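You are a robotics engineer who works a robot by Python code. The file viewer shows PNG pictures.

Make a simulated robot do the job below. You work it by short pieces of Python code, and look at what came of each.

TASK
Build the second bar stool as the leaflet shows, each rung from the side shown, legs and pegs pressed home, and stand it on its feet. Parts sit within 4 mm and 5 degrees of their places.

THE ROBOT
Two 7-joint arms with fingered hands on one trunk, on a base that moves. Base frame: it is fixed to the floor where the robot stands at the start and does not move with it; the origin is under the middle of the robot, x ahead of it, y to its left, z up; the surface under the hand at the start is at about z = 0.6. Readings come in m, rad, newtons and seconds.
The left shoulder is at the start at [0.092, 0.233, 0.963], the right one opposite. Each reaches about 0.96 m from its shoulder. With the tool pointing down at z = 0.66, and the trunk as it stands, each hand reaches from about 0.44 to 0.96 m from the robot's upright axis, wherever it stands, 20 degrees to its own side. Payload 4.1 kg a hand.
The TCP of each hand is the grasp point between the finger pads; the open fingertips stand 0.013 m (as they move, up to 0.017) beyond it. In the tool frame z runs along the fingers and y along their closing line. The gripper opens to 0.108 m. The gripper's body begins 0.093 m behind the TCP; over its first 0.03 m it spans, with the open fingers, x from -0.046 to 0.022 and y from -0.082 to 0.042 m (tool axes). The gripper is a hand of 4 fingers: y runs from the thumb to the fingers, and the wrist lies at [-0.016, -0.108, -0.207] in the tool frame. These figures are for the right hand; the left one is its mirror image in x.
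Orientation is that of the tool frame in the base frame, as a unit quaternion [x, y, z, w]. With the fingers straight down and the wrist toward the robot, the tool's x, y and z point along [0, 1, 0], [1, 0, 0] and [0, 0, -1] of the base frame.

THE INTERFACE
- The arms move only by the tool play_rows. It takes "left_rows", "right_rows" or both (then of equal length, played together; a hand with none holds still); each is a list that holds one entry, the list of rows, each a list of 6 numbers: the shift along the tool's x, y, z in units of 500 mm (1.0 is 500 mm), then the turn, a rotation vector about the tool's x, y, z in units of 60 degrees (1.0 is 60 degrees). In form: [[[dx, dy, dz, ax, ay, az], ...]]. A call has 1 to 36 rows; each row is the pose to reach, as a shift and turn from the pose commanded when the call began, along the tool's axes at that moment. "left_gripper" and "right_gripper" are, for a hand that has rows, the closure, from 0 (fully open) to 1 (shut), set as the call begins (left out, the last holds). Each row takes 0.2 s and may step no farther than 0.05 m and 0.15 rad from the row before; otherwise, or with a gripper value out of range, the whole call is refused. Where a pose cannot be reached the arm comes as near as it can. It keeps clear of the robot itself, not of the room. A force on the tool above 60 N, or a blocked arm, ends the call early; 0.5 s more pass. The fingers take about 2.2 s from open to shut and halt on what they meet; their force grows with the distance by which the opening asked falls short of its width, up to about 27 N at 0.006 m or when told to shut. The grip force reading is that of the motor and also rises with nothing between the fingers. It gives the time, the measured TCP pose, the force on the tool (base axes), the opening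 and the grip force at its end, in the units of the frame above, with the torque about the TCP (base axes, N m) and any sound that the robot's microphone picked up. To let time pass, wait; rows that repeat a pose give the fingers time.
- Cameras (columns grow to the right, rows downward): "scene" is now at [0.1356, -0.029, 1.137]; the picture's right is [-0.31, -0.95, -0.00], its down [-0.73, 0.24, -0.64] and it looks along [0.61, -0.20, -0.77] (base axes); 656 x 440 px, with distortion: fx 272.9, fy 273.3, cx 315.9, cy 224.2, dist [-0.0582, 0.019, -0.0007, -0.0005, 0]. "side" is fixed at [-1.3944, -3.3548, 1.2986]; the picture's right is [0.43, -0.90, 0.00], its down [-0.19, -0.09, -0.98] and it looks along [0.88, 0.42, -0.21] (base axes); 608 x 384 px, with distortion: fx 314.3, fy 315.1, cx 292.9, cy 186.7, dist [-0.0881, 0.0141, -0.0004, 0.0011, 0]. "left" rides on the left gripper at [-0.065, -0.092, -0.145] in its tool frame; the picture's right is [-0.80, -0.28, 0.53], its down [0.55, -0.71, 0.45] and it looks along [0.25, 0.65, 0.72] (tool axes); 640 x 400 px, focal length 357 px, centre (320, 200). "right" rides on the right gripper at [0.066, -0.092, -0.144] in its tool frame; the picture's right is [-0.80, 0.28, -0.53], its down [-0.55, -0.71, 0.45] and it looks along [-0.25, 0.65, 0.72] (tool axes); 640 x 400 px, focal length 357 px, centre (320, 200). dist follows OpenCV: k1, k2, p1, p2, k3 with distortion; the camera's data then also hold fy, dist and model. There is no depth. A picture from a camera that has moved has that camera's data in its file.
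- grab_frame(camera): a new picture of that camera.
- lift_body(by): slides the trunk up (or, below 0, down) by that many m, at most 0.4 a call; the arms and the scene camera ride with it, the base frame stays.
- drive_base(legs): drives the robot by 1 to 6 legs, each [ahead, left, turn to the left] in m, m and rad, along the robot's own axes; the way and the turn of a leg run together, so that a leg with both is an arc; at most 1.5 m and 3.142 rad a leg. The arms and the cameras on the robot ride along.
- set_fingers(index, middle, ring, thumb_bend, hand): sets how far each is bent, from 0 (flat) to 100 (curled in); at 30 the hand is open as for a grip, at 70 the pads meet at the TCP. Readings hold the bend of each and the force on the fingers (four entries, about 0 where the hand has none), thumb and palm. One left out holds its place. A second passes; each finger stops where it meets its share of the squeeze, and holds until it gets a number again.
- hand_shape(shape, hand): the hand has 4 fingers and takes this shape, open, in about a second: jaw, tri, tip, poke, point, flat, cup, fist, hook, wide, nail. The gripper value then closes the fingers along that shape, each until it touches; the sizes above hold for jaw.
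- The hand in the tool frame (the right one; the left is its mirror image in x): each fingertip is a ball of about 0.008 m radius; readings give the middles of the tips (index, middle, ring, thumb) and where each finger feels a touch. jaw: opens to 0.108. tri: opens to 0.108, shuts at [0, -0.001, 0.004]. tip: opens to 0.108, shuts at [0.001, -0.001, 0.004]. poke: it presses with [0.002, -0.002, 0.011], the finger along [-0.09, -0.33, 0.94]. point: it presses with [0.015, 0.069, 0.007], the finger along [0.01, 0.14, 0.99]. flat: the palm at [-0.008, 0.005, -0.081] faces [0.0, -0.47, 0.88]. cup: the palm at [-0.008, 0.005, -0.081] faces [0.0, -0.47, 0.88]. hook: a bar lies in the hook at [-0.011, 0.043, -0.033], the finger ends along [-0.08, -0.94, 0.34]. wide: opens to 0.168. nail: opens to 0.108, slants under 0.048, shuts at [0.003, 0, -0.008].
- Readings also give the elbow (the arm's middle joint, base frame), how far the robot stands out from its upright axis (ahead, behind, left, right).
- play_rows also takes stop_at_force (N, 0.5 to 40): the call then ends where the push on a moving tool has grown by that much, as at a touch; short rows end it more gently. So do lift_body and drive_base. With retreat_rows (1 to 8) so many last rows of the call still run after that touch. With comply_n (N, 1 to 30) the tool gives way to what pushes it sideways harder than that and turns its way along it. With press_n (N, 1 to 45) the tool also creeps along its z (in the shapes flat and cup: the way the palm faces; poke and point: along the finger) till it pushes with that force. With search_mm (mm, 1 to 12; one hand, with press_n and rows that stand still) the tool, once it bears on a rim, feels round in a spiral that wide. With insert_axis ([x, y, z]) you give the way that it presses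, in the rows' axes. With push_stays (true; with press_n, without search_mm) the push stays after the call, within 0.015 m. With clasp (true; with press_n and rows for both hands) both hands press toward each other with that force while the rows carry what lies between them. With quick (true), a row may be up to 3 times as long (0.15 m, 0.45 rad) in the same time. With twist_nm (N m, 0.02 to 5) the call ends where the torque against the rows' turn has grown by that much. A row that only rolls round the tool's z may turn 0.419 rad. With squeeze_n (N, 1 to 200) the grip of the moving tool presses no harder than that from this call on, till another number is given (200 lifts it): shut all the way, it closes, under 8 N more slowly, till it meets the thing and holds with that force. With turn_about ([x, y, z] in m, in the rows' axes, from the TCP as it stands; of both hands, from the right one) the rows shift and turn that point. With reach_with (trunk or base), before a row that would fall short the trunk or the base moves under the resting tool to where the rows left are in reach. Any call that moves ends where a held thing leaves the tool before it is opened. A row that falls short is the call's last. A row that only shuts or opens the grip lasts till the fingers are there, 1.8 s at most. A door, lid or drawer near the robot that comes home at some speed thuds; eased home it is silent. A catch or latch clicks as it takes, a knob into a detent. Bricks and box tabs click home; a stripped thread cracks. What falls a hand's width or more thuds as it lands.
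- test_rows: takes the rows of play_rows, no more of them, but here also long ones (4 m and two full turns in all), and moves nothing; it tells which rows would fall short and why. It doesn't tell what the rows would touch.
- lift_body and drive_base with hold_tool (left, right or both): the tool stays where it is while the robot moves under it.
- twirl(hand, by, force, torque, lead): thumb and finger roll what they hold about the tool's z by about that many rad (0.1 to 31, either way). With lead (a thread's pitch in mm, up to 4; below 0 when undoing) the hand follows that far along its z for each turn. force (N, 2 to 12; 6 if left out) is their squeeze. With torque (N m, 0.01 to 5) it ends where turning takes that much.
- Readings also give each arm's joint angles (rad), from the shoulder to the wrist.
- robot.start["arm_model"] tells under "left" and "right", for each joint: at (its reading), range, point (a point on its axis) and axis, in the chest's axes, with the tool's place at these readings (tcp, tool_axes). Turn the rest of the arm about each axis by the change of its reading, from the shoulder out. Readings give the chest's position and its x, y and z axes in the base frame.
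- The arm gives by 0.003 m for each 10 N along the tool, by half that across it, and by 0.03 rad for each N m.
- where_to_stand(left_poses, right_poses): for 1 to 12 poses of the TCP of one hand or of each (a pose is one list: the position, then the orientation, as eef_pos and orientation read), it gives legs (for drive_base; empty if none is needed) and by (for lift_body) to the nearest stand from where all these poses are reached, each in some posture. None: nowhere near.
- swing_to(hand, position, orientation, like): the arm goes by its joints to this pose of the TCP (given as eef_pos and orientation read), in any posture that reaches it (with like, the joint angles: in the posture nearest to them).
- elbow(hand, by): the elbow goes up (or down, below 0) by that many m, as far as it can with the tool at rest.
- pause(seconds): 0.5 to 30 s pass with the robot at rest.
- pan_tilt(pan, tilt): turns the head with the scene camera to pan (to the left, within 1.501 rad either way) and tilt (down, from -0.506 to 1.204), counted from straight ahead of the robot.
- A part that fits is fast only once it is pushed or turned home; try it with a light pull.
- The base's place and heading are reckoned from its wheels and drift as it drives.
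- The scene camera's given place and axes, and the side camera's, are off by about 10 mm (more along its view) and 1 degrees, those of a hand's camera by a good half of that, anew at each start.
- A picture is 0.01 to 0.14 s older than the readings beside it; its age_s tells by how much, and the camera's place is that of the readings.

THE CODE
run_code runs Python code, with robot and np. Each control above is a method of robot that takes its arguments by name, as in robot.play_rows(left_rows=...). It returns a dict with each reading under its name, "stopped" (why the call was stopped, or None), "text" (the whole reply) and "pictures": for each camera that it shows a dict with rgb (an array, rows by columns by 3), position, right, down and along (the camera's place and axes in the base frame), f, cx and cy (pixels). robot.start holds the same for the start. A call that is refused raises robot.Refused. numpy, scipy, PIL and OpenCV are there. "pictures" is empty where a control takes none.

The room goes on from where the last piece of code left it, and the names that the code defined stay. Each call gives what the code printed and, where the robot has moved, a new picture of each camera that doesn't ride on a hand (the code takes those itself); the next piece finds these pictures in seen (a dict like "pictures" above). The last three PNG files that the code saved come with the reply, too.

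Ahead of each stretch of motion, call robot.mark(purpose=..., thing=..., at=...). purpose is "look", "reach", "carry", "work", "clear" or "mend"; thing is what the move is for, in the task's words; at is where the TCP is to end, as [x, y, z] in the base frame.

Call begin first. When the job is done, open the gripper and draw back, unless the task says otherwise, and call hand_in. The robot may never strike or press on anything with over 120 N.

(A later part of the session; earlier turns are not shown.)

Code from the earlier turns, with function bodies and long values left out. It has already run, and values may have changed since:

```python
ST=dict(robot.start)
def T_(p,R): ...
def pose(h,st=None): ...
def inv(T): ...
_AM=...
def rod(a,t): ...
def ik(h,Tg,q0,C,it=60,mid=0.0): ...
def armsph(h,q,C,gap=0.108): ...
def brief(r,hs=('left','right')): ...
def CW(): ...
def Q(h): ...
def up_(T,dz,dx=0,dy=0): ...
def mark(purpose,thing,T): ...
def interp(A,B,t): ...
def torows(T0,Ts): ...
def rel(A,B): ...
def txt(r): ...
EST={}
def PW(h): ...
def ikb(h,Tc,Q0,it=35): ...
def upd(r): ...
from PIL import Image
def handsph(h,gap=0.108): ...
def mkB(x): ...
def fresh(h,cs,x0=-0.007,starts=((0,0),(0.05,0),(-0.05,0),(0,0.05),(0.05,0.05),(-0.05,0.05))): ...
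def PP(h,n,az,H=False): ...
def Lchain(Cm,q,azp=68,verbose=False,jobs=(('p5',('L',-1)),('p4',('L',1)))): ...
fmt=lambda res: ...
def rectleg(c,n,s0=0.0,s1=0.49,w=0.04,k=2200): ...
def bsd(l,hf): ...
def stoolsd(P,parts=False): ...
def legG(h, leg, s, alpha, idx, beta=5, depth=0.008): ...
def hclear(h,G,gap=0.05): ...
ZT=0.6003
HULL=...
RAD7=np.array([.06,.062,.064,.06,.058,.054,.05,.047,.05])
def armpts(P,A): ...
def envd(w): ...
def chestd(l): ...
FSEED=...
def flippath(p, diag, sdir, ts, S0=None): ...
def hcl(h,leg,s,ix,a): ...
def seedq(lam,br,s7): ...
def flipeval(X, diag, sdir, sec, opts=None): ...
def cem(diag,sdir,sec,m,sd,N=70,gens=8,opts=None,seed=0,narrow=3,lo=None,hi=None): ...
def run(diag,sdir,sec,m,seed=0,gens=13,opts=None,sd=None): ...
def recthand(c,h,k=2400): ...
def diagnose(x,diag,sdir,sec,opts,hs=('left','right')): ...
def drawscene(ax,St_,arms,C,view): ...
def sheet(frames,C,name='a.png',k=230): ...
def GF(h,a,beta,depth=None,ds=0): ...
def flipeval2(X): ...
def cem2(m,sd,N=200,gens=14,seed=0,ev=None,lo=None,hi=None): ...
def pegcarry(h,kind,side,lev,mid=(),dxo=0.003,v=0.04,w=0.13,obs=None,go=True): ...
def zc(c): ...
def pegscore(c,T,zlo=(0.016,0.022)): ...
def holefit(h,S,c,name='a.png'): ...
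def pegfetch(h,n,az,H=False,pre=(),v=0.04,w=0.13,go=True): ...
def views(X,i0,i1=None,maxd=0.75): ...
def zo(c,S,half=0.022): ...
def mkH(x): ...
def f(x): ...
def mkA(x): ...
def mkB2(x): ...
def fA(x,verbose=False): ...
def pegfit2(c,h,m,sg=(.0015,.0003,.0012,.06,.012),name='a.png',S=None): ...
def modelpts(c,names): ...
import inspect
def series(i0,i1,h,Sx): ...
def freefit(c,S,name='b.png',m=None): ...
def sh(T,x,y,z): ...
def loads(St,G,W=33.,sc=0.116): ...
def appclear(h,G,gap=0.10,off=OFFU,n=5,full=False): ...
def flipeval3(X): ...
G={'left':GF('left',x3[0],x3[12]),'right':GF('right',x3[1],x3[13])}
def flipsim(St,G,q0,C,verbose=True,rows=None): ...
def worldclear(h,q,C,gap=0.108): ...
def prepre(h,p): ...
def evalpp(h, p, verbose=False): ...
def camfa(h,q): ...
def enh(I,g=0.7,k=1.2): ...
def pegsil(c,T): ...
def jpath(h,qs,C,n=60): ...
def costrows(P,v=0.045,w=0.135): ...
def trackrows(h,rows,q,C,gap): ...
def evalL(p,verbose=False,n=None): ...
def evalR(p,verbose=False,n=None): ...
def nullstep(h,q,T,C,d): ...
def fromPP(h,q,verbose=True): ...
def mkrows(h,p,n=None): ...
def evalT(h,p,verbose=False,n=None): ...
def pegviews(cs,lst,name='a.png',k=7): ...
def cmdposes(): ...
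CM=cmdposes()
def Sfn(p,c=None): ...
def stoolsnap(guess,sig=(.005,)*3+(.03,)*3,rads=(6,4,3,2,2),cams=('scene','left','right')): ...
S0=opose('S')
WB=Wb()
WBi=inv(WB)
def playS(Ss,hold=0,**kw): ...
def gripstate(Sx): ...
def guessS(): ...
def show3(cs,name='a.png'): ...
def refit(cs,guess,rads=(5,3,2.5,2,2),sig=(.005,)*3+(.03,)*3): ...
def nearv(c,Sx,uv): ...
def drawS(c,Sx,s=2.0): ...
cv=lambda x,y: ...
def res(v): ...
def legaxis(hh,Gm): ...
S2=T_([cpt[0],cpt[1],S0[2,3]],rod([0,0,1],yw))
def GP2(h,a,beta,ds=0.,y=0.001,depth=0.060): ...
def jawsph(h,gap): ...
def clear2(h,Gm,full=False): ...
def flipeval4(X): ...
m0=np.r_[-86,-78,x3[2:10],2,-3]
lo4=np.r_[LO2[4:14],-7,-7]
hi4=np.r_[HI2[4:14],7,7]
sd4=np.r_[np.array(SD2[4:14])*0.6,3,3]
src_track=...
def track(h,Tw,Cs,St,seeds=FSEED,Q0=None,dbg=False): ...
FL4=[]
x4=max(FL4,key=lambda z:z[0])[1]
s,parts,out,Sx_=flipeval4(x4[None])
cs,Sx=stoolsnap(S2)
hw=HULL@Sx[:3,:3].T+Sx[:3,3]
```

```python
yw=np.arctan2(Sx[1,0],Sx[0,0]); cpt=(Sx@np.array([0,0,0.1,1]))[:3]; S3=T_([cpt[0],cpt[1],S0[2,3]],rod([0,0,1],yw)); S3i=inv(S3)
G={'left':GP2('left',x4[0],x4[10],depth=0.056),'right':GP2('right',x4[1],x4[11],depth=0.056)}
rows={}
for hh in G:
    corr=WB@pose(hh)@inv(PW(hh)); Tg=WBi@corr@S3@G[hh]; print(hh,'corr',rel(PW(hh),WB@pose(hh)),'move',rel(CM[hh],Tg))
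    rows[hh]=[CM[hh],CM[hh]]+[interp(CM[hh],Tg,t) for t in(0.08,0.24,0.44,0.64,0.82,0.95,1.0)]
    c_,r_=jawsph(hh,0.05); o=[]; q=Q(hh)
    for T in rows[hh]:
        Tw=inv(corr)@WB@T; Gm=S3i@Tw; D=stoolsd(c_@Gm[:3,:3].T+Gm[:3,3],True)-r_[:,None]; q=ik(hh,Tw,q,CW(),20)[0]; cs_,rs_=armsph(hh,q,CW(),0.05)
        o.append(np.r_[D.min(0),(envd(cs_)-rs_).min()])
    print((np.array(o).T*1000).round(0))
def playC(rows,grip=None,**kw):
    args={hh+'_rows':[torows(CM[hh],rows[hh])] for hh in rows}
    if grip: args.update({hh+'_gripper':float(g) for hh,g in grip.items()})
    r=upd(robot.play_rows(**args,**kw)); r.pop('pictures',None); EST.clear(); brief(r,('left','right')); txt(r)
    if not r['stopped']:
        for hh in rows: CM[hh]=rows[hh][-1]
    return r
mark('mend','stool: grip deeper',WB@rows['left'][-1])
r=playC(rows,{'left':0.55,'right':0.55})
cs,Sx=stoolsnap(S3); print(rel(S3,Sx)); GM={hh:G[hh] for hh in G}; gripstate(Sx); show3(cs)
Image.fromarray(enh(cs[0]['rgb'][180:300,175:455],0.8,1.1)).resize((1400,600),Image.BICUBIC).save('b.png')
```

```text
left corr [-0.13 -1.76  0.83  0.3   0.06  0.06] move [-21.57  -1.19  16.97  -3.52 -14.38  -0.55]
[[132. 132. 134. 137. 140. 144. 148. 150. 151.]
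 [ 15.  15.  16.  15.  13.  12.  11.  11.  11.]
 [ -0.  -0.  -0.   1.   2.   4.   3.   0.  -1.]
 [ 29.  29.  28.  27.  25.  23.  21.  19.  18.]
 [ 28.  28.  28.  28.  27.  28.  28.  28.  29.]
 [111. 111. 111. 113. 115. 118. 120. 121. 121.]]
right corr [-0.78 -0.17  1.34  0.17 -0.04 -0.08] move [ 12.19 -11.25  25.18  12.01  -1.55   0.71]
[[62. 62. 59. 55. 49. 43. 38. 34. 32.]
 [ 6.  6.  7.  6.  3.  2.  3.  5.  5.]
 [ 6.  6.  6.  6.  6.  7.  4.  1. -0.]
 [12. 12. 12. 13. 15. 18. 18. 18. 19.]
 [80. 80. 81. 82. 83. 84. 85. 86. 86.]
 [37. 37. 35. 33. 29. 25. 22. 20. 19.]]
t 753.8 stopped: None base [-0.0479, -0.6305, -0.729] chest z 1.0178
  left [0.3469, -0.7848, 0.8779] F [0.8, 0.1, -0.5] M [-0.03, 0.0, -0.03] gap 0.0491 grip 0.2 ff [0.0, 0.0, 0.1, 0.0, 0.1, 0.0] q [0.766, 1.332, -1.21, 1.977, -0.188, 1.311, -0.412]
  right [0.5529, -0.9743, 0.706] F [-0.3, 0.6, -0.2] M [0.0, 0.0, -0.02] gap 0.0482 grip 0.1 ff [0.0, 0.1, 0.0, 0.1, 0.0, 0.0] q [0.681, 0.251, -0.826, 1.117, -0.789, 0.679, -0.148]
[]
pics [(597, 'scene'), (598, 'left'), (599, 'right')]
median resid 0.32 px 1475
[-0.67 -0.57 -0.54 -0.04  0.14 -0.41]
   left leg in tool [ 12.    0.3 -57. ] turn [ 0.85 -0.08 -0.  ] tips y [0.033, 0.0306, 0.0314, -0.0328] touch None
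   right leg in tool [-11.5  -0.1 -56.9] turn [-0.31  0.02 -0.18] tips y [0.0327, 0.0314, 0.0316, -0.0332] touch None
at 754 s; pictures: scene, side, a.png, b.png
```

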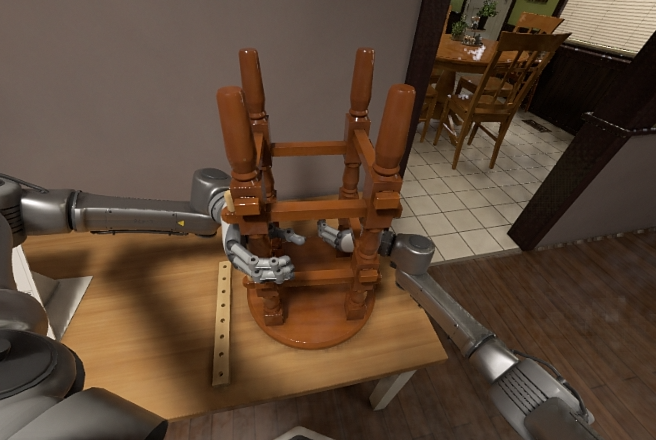

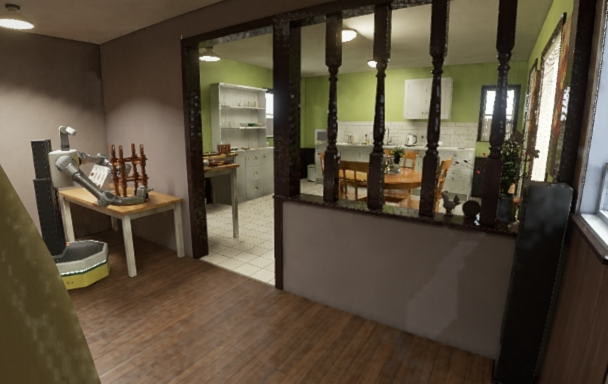

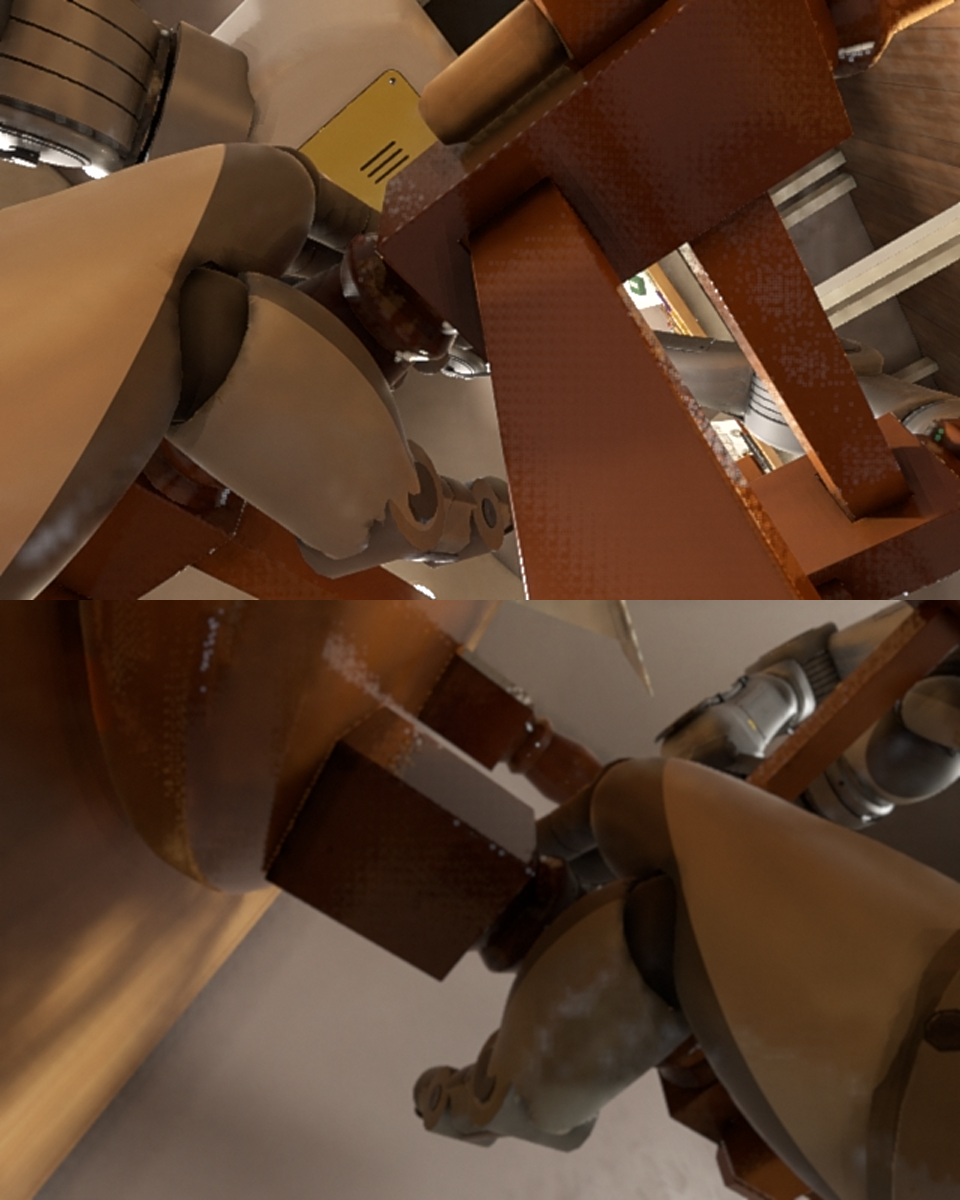

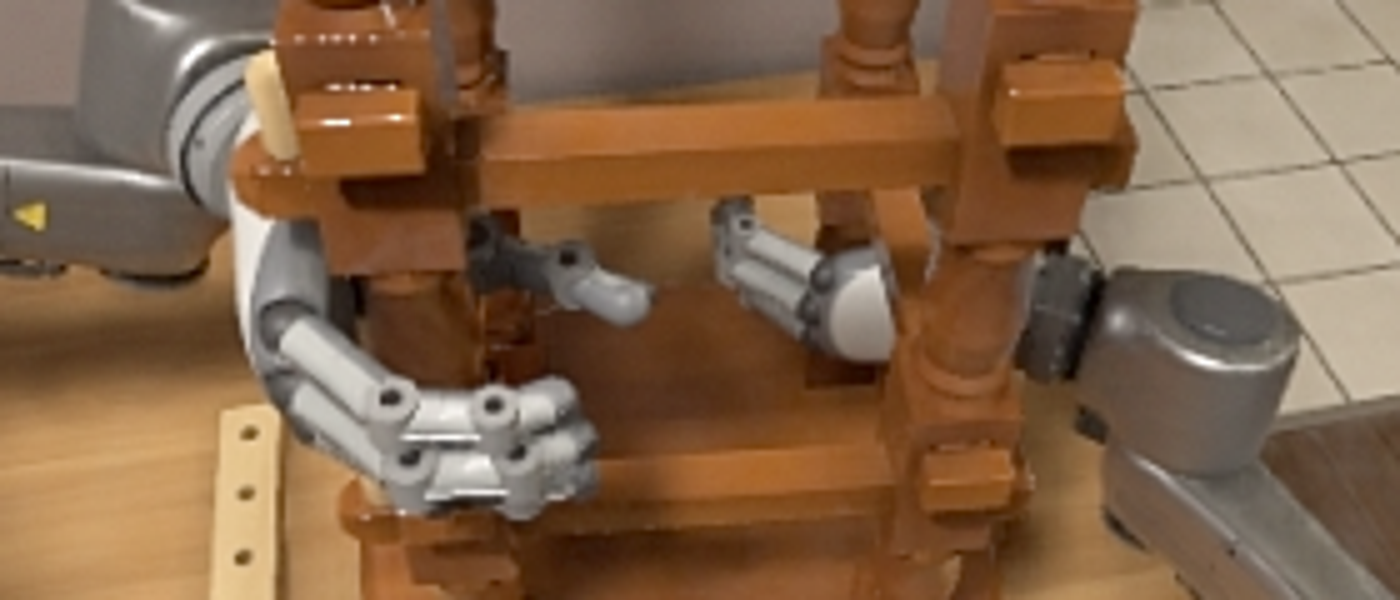

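```python
mark('mend','stool: wrap the fingers round the leg',PW('left'))
r=upd(robot.set_fingers(index=100,middle=100,ring=100,hand='left')); EST.clear(); brief(r,('left','right')); txt(r)
print(ST['left_fingertips'],ST['left_bend'],ST.get('left_touch'))
cs,Sx=stoolsnap(Sx); print(rel(S3,Sx)); gripstate(Sx); show3(cs)
Image.fromarray(enh(cs[0]['rgb'][180:300,175:455],0.8,1.1)).resize((1400,600),Image.BICUBIC).save('b.png')
```

```text
t 755.1 stopped: None base [-0.0479, -0.6304, -0.729] chest z 1.0178
  left [0.3466, -0.7847, 0.8779] F [-1.3, 0.5, -1.9] M [-0.05, 0.06, 0.09] gap 0.0114 grip 1.2 ff [1.7, 0.1, 0.0, 0.1, 0.1, 0.1] q [0.764, 1.332, -1.21, 1.979, -0.188, 1.311, -0.412]
  right [0.5529, -0.9743, 0.7063] F [1.0, -0.2, -0.3] M [-0.01, 0.01, 0.03] gap 0.0482 grip 0.0 ff [0.0, 0.0, 0.0, 0.0, 0.1, 0.0] q [0.681, 0.251, -0.826, 1.117, -0.789, 0.679, -0.148]
['left_mean force: [0.39, 0.1, -0.4]', 'right_mean force: [-0.01, -0.09, 0.19]']
[[-0.0046, -0.0121, -0.0139], [0.0106, -0.0123, -0.022], [0.0272, -0.0119, -0.021], [0.0028, -0.0328, 0.0027]] [80.0, 81.0, 80.0, 55.0] [[-0.0111, 0.0174, -0.0531], None, None, None]
pics [(600, 'scene'), (601, 'left'), (602, 'right')]
median resid 0.32 px 1492
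[-0.71 -0.69 -0.53 -0.05  0.11 -0.43]
   left leg in tool [ 11.5   0.3 -56.9] turn [ 0.88 -0.08 -0.13] tips y [-0.0121, -0.0123, -0.0119, -0.0328] touch [[-0.0111, 0.0174, -0.0531], None, None, None]
   right leg in tool [-11.5  -0.1 -57.2] turn [-0.34  0.03 -0.18] tips y [0.0327, 0.0314, 0.0316, -0.0332] touch None
at 755 s; pictures: scene, side, a.png, b.png
```

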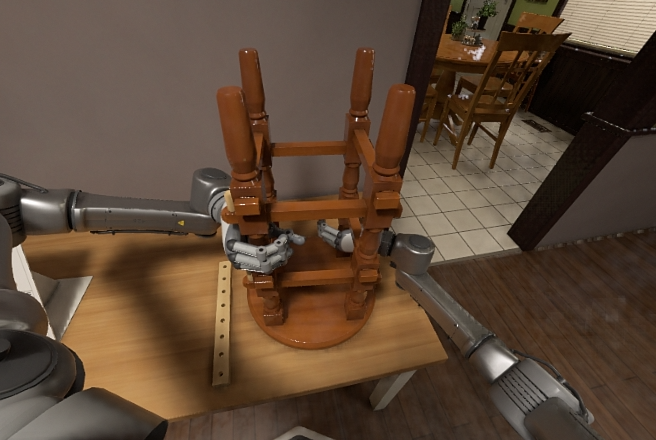

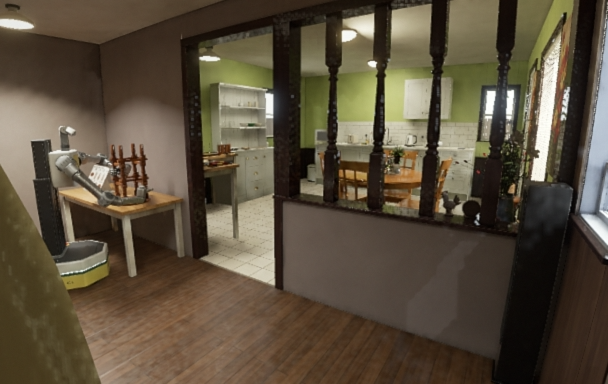

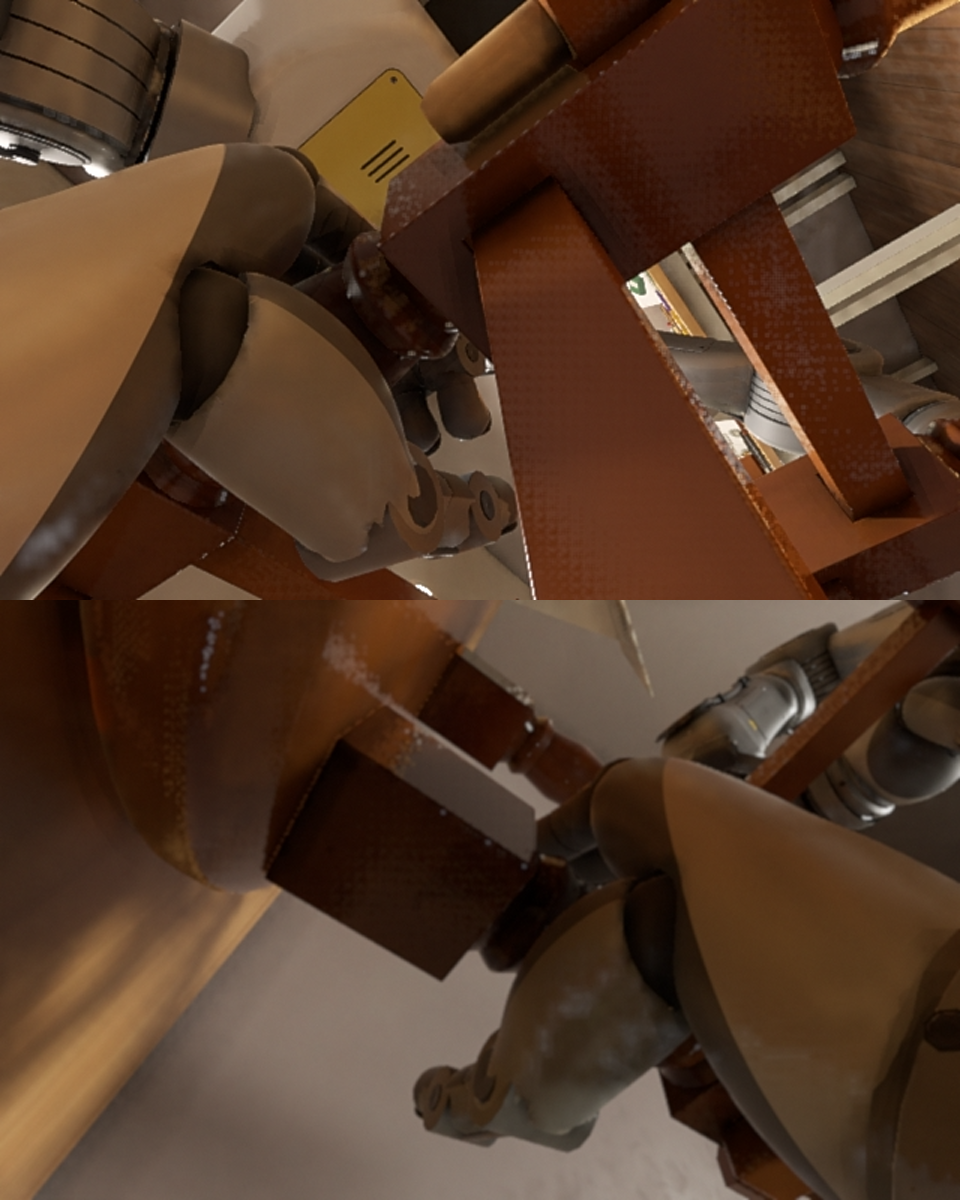

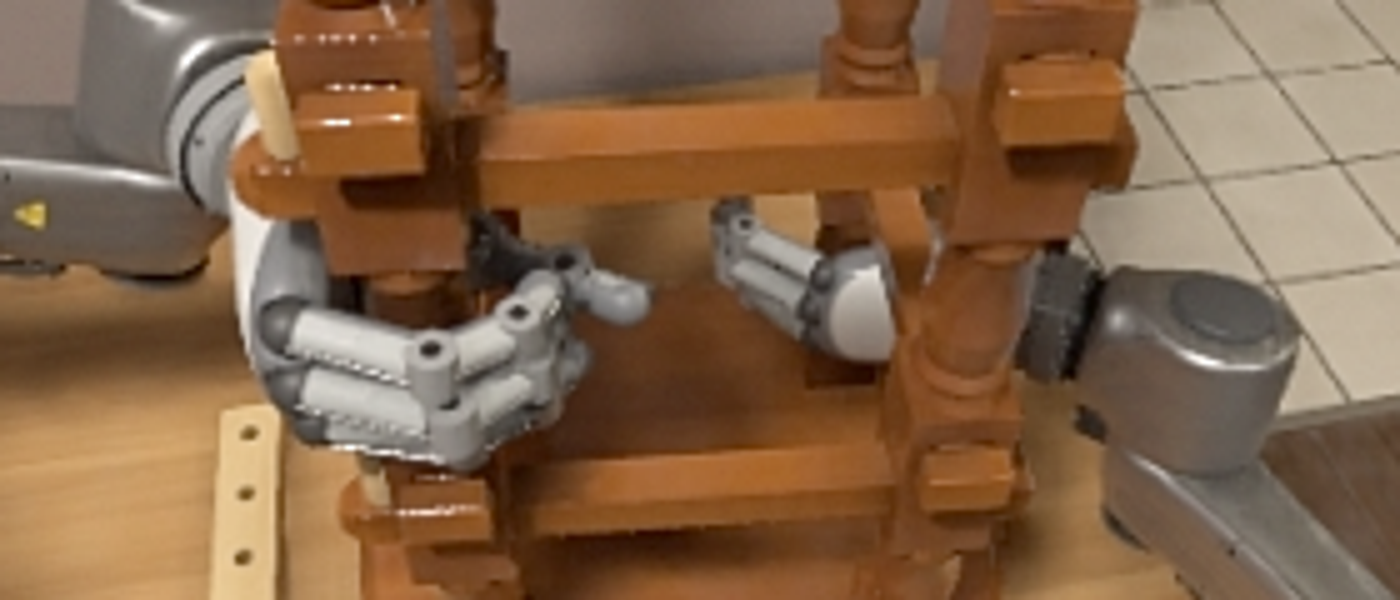

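```python
mark('mend','stool: wrap the fingers round the leg',PW('right'))
r=upd(robot.set_fingers(index=100,middle=100,ring=100,hand='right')); EST.clear(); brief(r,('left','right')); txt(r)
for hh in G: print(ST[hh+'_fingertips'],ST[hh+'_bend'])
cs,Sx=stoolsnap(Sx); print(rel(S3,Sx)); gripstate(Sx); show3(cs)
Image.fromarray(enh(cs[0]['rgb'][180:300,175:455],0.8,1.1)).resize((1400,600),Image.BICUBIC).save('b.png')
```

```text
t 756.5 stopped: None base [-0.0479, -0.6305, -0.729] chest z 1.0182
  left [0.3428, -0.7866, 0.8781] F [-8.6, -2.3, -1.0] M [-0.05, -0.35, 0.28] gap 0.0233 grip 12.5 ff [1.6, 7.1, 14.7, 0.0, 1.4, 0.0] q [0.764, 1.333, -1.208, 1.986, -0.192, 1.295, -0.414]
  right [0.5526, -0.9741, 0.7065] F [-0.2, 1.1, -0.4] M [-0.01, -0.02, -0.09] gap 0.0128 grip 0.1 ff [1.2, 0.0, 0.0, 0.1, 0.0, 0.0] q [0.682, 0.25, -0.826, 1.115, -0.789, 0.679, -0.148]
['left_mean force: [-7.9, 0.02, -0.84]', 'right_mean force: [0.04, 0.1, 0.1]']
[[-0.0077, -0.0243, -0.0325], [0.0095, -0.0198, -0.0461], [0.025, -0.026, -0.0499], [0.0028, -0.0328, 0.0027]] [88.0, 92.0, 92.0, 13.0]
[[0.0047, -0.017, -0.0187], [-0.011, -0.0176, -0.0264], [-0.0261, -0.0179, -0.0274], [-0.0031, -0.0324, 0.0031]] [82.0, 84.0, 83.0, 55.0]
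pics [(603, 'scene'), (604, 'left'), (605, 'right')]
median resid 0.37 px 1528
[-0.07  0.14 -0.41 -0.    0.16 -0.95]
   left leg in tool [ 11.1  -2.9 -61.5] turn [ 1.83 -0.21  0.55] tips y [-0.0243, -0.0198, -0.026, -0.0328] touch [[-0.0091, 0.015, -0.0569], [0.0092, -0.017, -0.0502], [0.0314, 0.0154, -0.057], [-0.0064, -0.0221, -0.0639]]
   right leg in tool [-11.3  -0.1 -56.6] turn [-0.79 -0.06 -0.24] tips y [-0.017, -0.0176, -0.0179, -0.0324] touch [[0.0114, 0.0168, -0.0513], None, None, None]
at 757 s; pictures: scene, side, a.png, b.png
```

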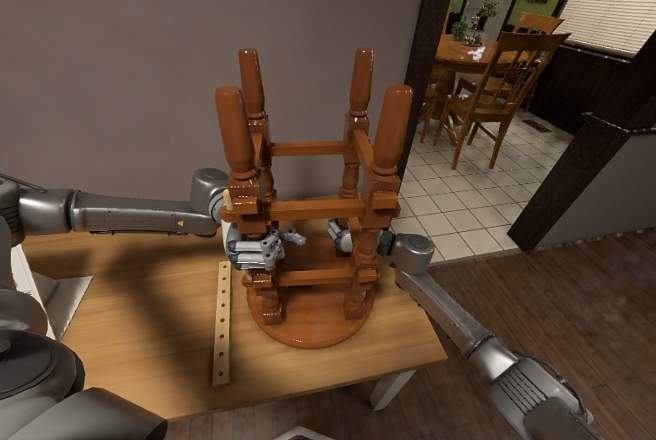

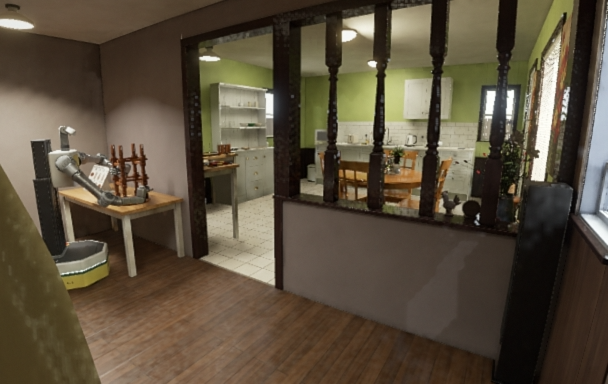

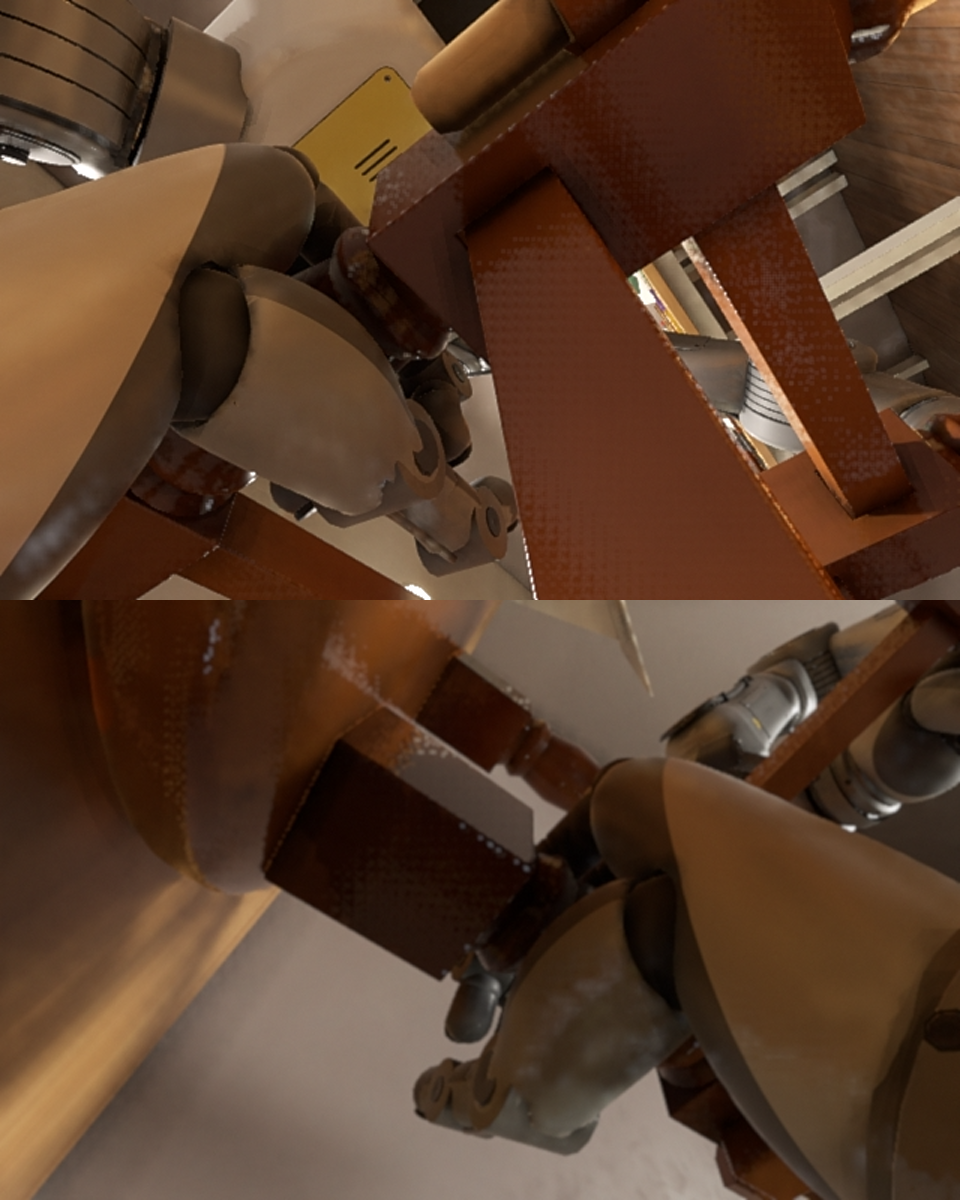

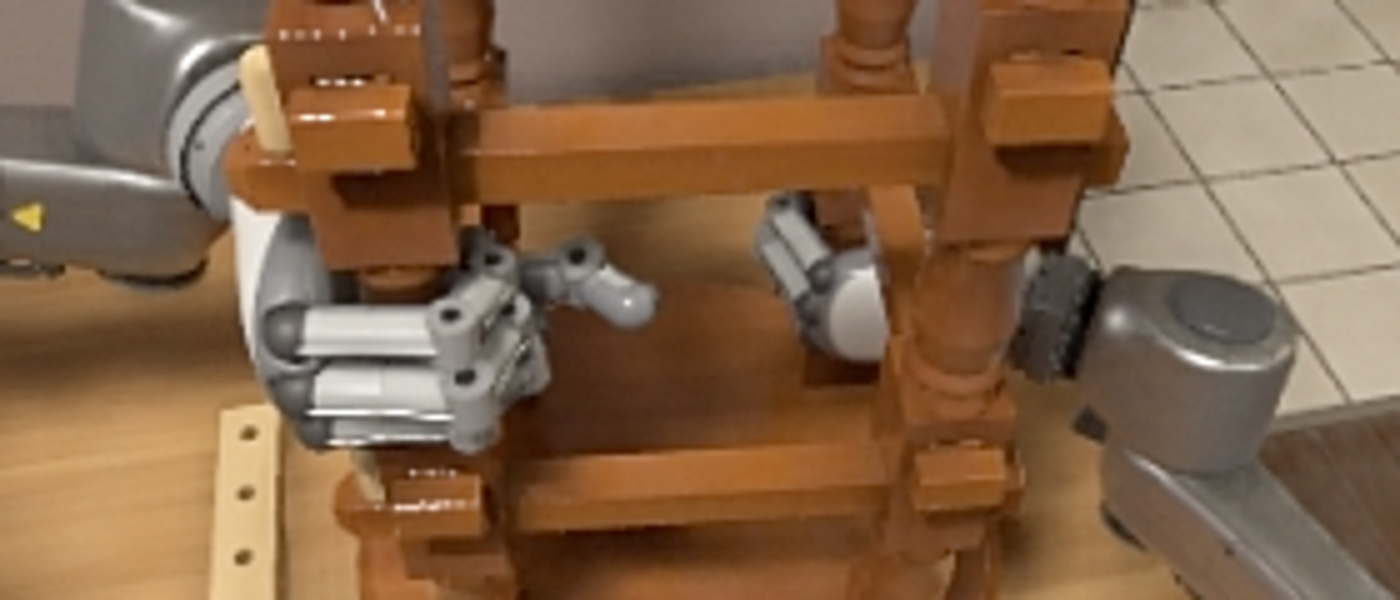

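```python
mark('mend','stool: close the thumb on the leg',PW('left'))
r=upd(robot.set_fingers(thumb_bend=100,hand='left')); EST.clear(); brief(r,('left','right')); txt(r)
for hh in G: print(ST[hh+'_fingertips'],ST[hh+'_bend'])
cs,Sx=stoolsnap(Sx); print(rel(S3,Sx)); gripstate(Sx); show3(cs)
Image.fromarray(enh(cs[0]['rgb'][180:300,175:455],0.8,1.1)).resize((1400,600),Image.BICUBIC).save('b.png')
```

```text
t 757.8 stopped: None base [-0.0478, -0.6304, -0.729] chest z 1.0163
  left [0.3444, -0.7874, 0.878] F [-7.3, -2.6, 1.8] M [0.0, -0.31, 0.16] gap 0.0355 grip 9.1 ff [0.0, 7.1, 11.4, 0.0, 0.0, 0.1] q [0.766, 1.332, -1.208, 1.986, -0.192, 1.299, -0.412]
  right [0.5561, -0.9704, 0.7062] F [7.4, 3.0, -0.3] M [-0.18, 0.12, -0.11] gap 0.0303 grip 9.3 ff [0.0, 7.7, 10.8, 0.1, 0.7, 0.0] q [0.688, 0.25, -0.831, 1.114, -0.792, 0.672, -0.143]
['left_mean force: [-8.24, -2.43, 0.73]', 'right_mean force: [5.18, 4.18, -0.07]']
[[-0.0099, -0.0234, -0.0353], [0.0102, -0.0195, -0.0475], [0.0256, -0.0261, -0.0523], [0.0057, -0.0526, 0.0016]] [89.0, 93.0, 92.0, 11.0]
[[0.0041, -0.0194, -0.04], [-0.011, -0.0203, -0.0448], [-0.0235, -0.0258, -0.0488], [-0.0031, -0.0324, 0.0031]] [89.0, 92.0, 92.0, 14.0]
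pics [(606, 'scene'), (607, 'left'), (608, 'right')]
median resid 0.34 px 1471
[ 0.18  0.62 -0.51  0.02  0.11 -1.7 ]
   left leg in tool [ 11.2  -3.1 -62.4] turn [ 2.37 -0.05  0.46] tips y [-0.0234, -0.0195, -0.0261, -0.0526] touch [None, [0.0096, -0.0169, -0.0513], [0.0316, 0.0154, -0.0576], None]
   right leg in tool [-10.7  -2.1 -61.2] turn [-1.5   0.36 -0.61] tips y [-0.0194, -0.0203, -0.0258, -0.0324] touch [None, [-0.0105, -0.0177, -0.0493], [-0.0307, 0.0142, -0.0561], [0.0083, -0.02, -0.0678]]
at 758 s; pictures: scene, side, a.png, b.png
```

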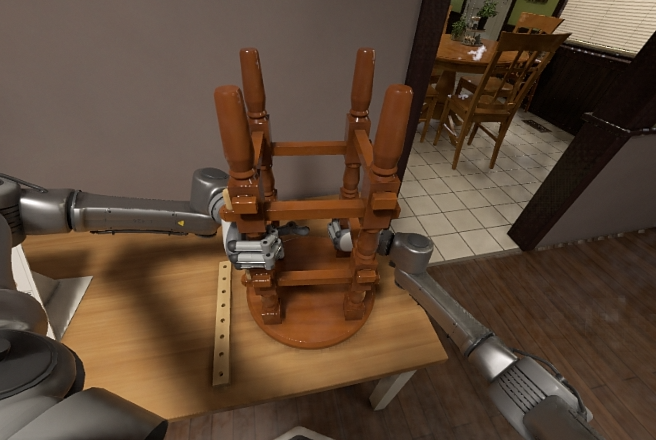

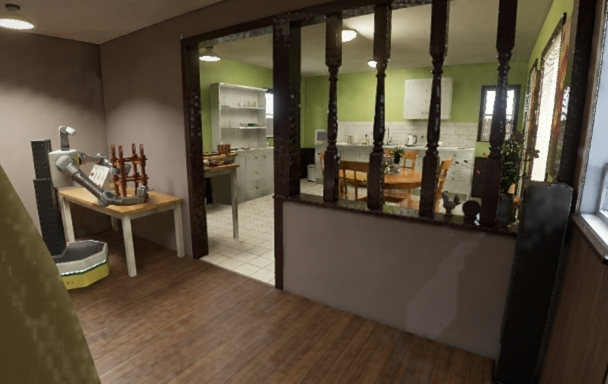

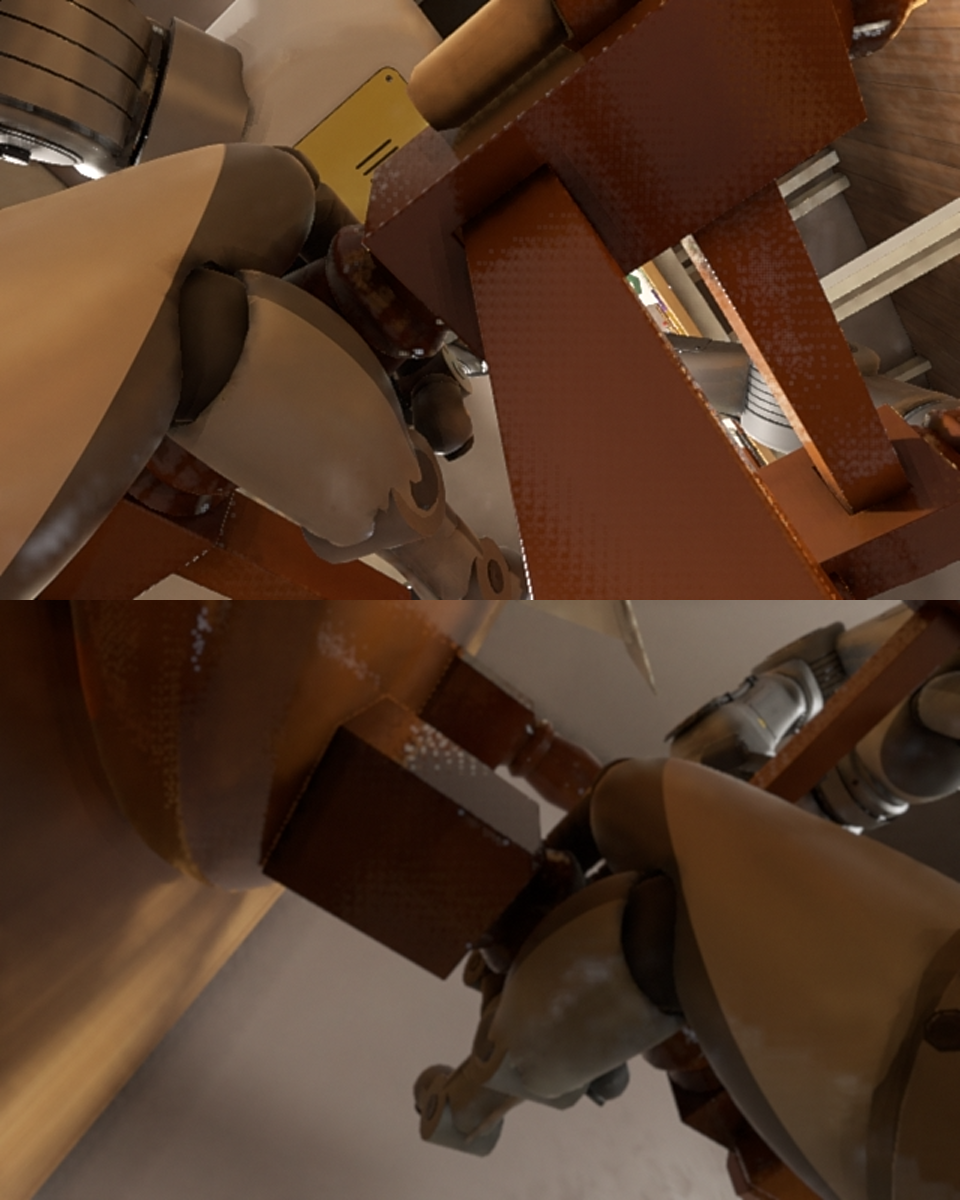

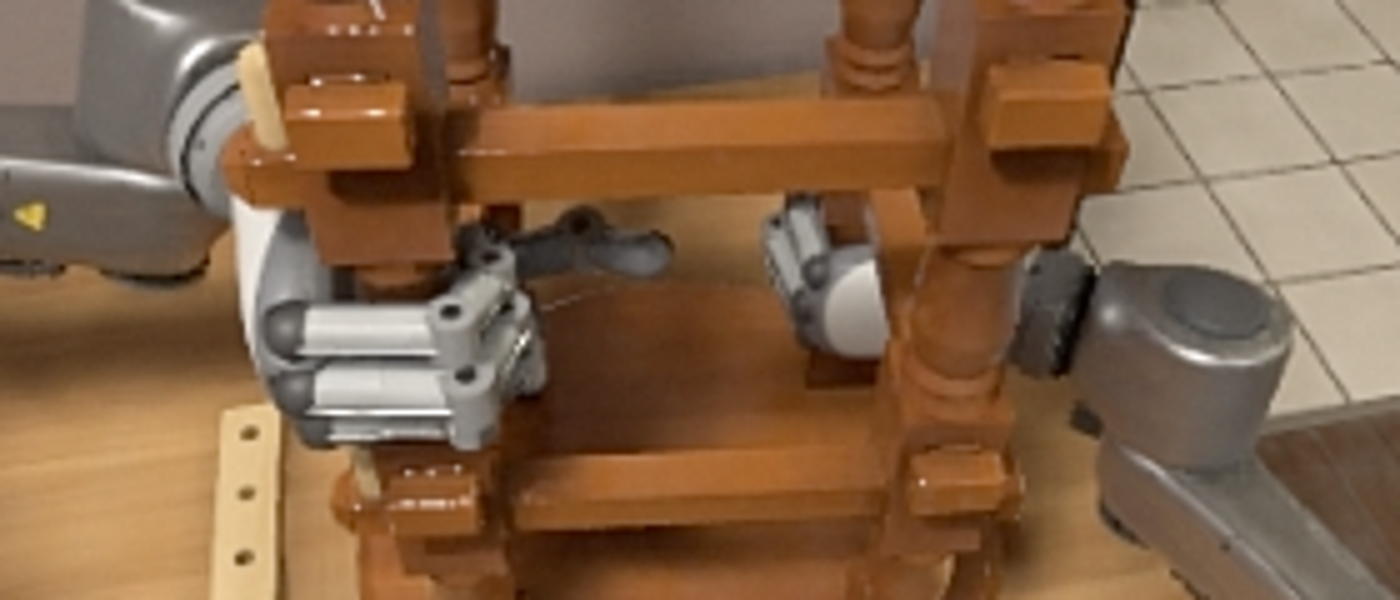

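```python
r=upd(robot.pause(seconds=1.0)); EST.clear(); brief(r,('left','right')); txt(r)
for hh in G: print(ST[hh+'_fingertips'],ST[hh+'_bend'],ST[hh+'_shape'])
cs,Sx=stoolsnap(Sx); print(rel(S3,Sx)); gripstate(Sx); show3(cs)
Image.fromarray(enh(cs[0]['rgb'][180:300,175:455],0.8,1.1)).resize((1400,600),Image.BICUBIC).save('b.png')
```

```text
t 758.8 stopped: None base [-0.0479, -0.6305, -0.729] chest z 1.0163
  left [0.3442, -0.7875, 0.878] F [-7.6, -2.6, 0.4] M [-0.01, -0.28, 0.18] gap 0.0413 grip 10.2 ff [1.6, 7.0, 11.8, 0.0, 0.0, 0.0] q [0.766, 1.333, -1.208, 1.986, -0.192, 1.297, -0.412]
  right [0.556, -0.9706, 0.7062] F [8.5, 4.3, -0.7] M [-0.2, 0.13, -0.12] gap 0.032 grip 10.4 ff [1.0, 7.5, 11.2, 0.0, 0.7, 0.0] q [0.688, 0.248, -0.831, 1.112, -0.792, 0.672, -0.145]
['left_mean force: [-6.94, -1.46, 1.08]', 'right_mean force: [8.4, 4.36, -0.1]']
[[-0.0116, -0.0238, -0.0432], [0.0098, -0.0194, -0.0476], [0.0241, -0.0255, -0.0534], [0.0057, -0.0526, 0.0016]] [92.0, 93.0, 93.0, 11.0] fingers
[[0.0039, -0.0181, -0.0413], [-0.011, -0.0198, -0.0456], [-0.0241, -0.0265, -0.0499], [-0.0031, -0.0324, 0.0031]] [90.0, 92.0, 92.0, 14.0] fingers
pics [(609, 'scene'), (610, 'left'), (611, 'right')]
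median resid 0.34 px 1449
[ 0.28  0.68 -0.57 -0.06  0.1  -1.95]
   left leg in tool [ 11.1  -3.3 -63.9] turn [ 2.64 -0.21  0.31] tips y [-0.0238, -0.0194, -0.0255, -0.0526] touch [[-0.0076, 0.0155, -0.0568], [0.0103, -0.0165, -0.0517], [0.0313, 0.0139, -0.0598], None]
   right leg in tool [-10.7  -2.  -61.6] turn [-1.75  0.31 -0.61] tips y [-0.0181, -0.0198, -0.0265, -0.0324] touch [[0.004, -0.0121, -0.0445], [-0.0109, -0.0171, -0.0489], [-0.0309, 0.0144, -0.0561], [0.0092, -0.0199, -0.068]]
at 759 s; pictures: scene, side, a.png, b.png
```

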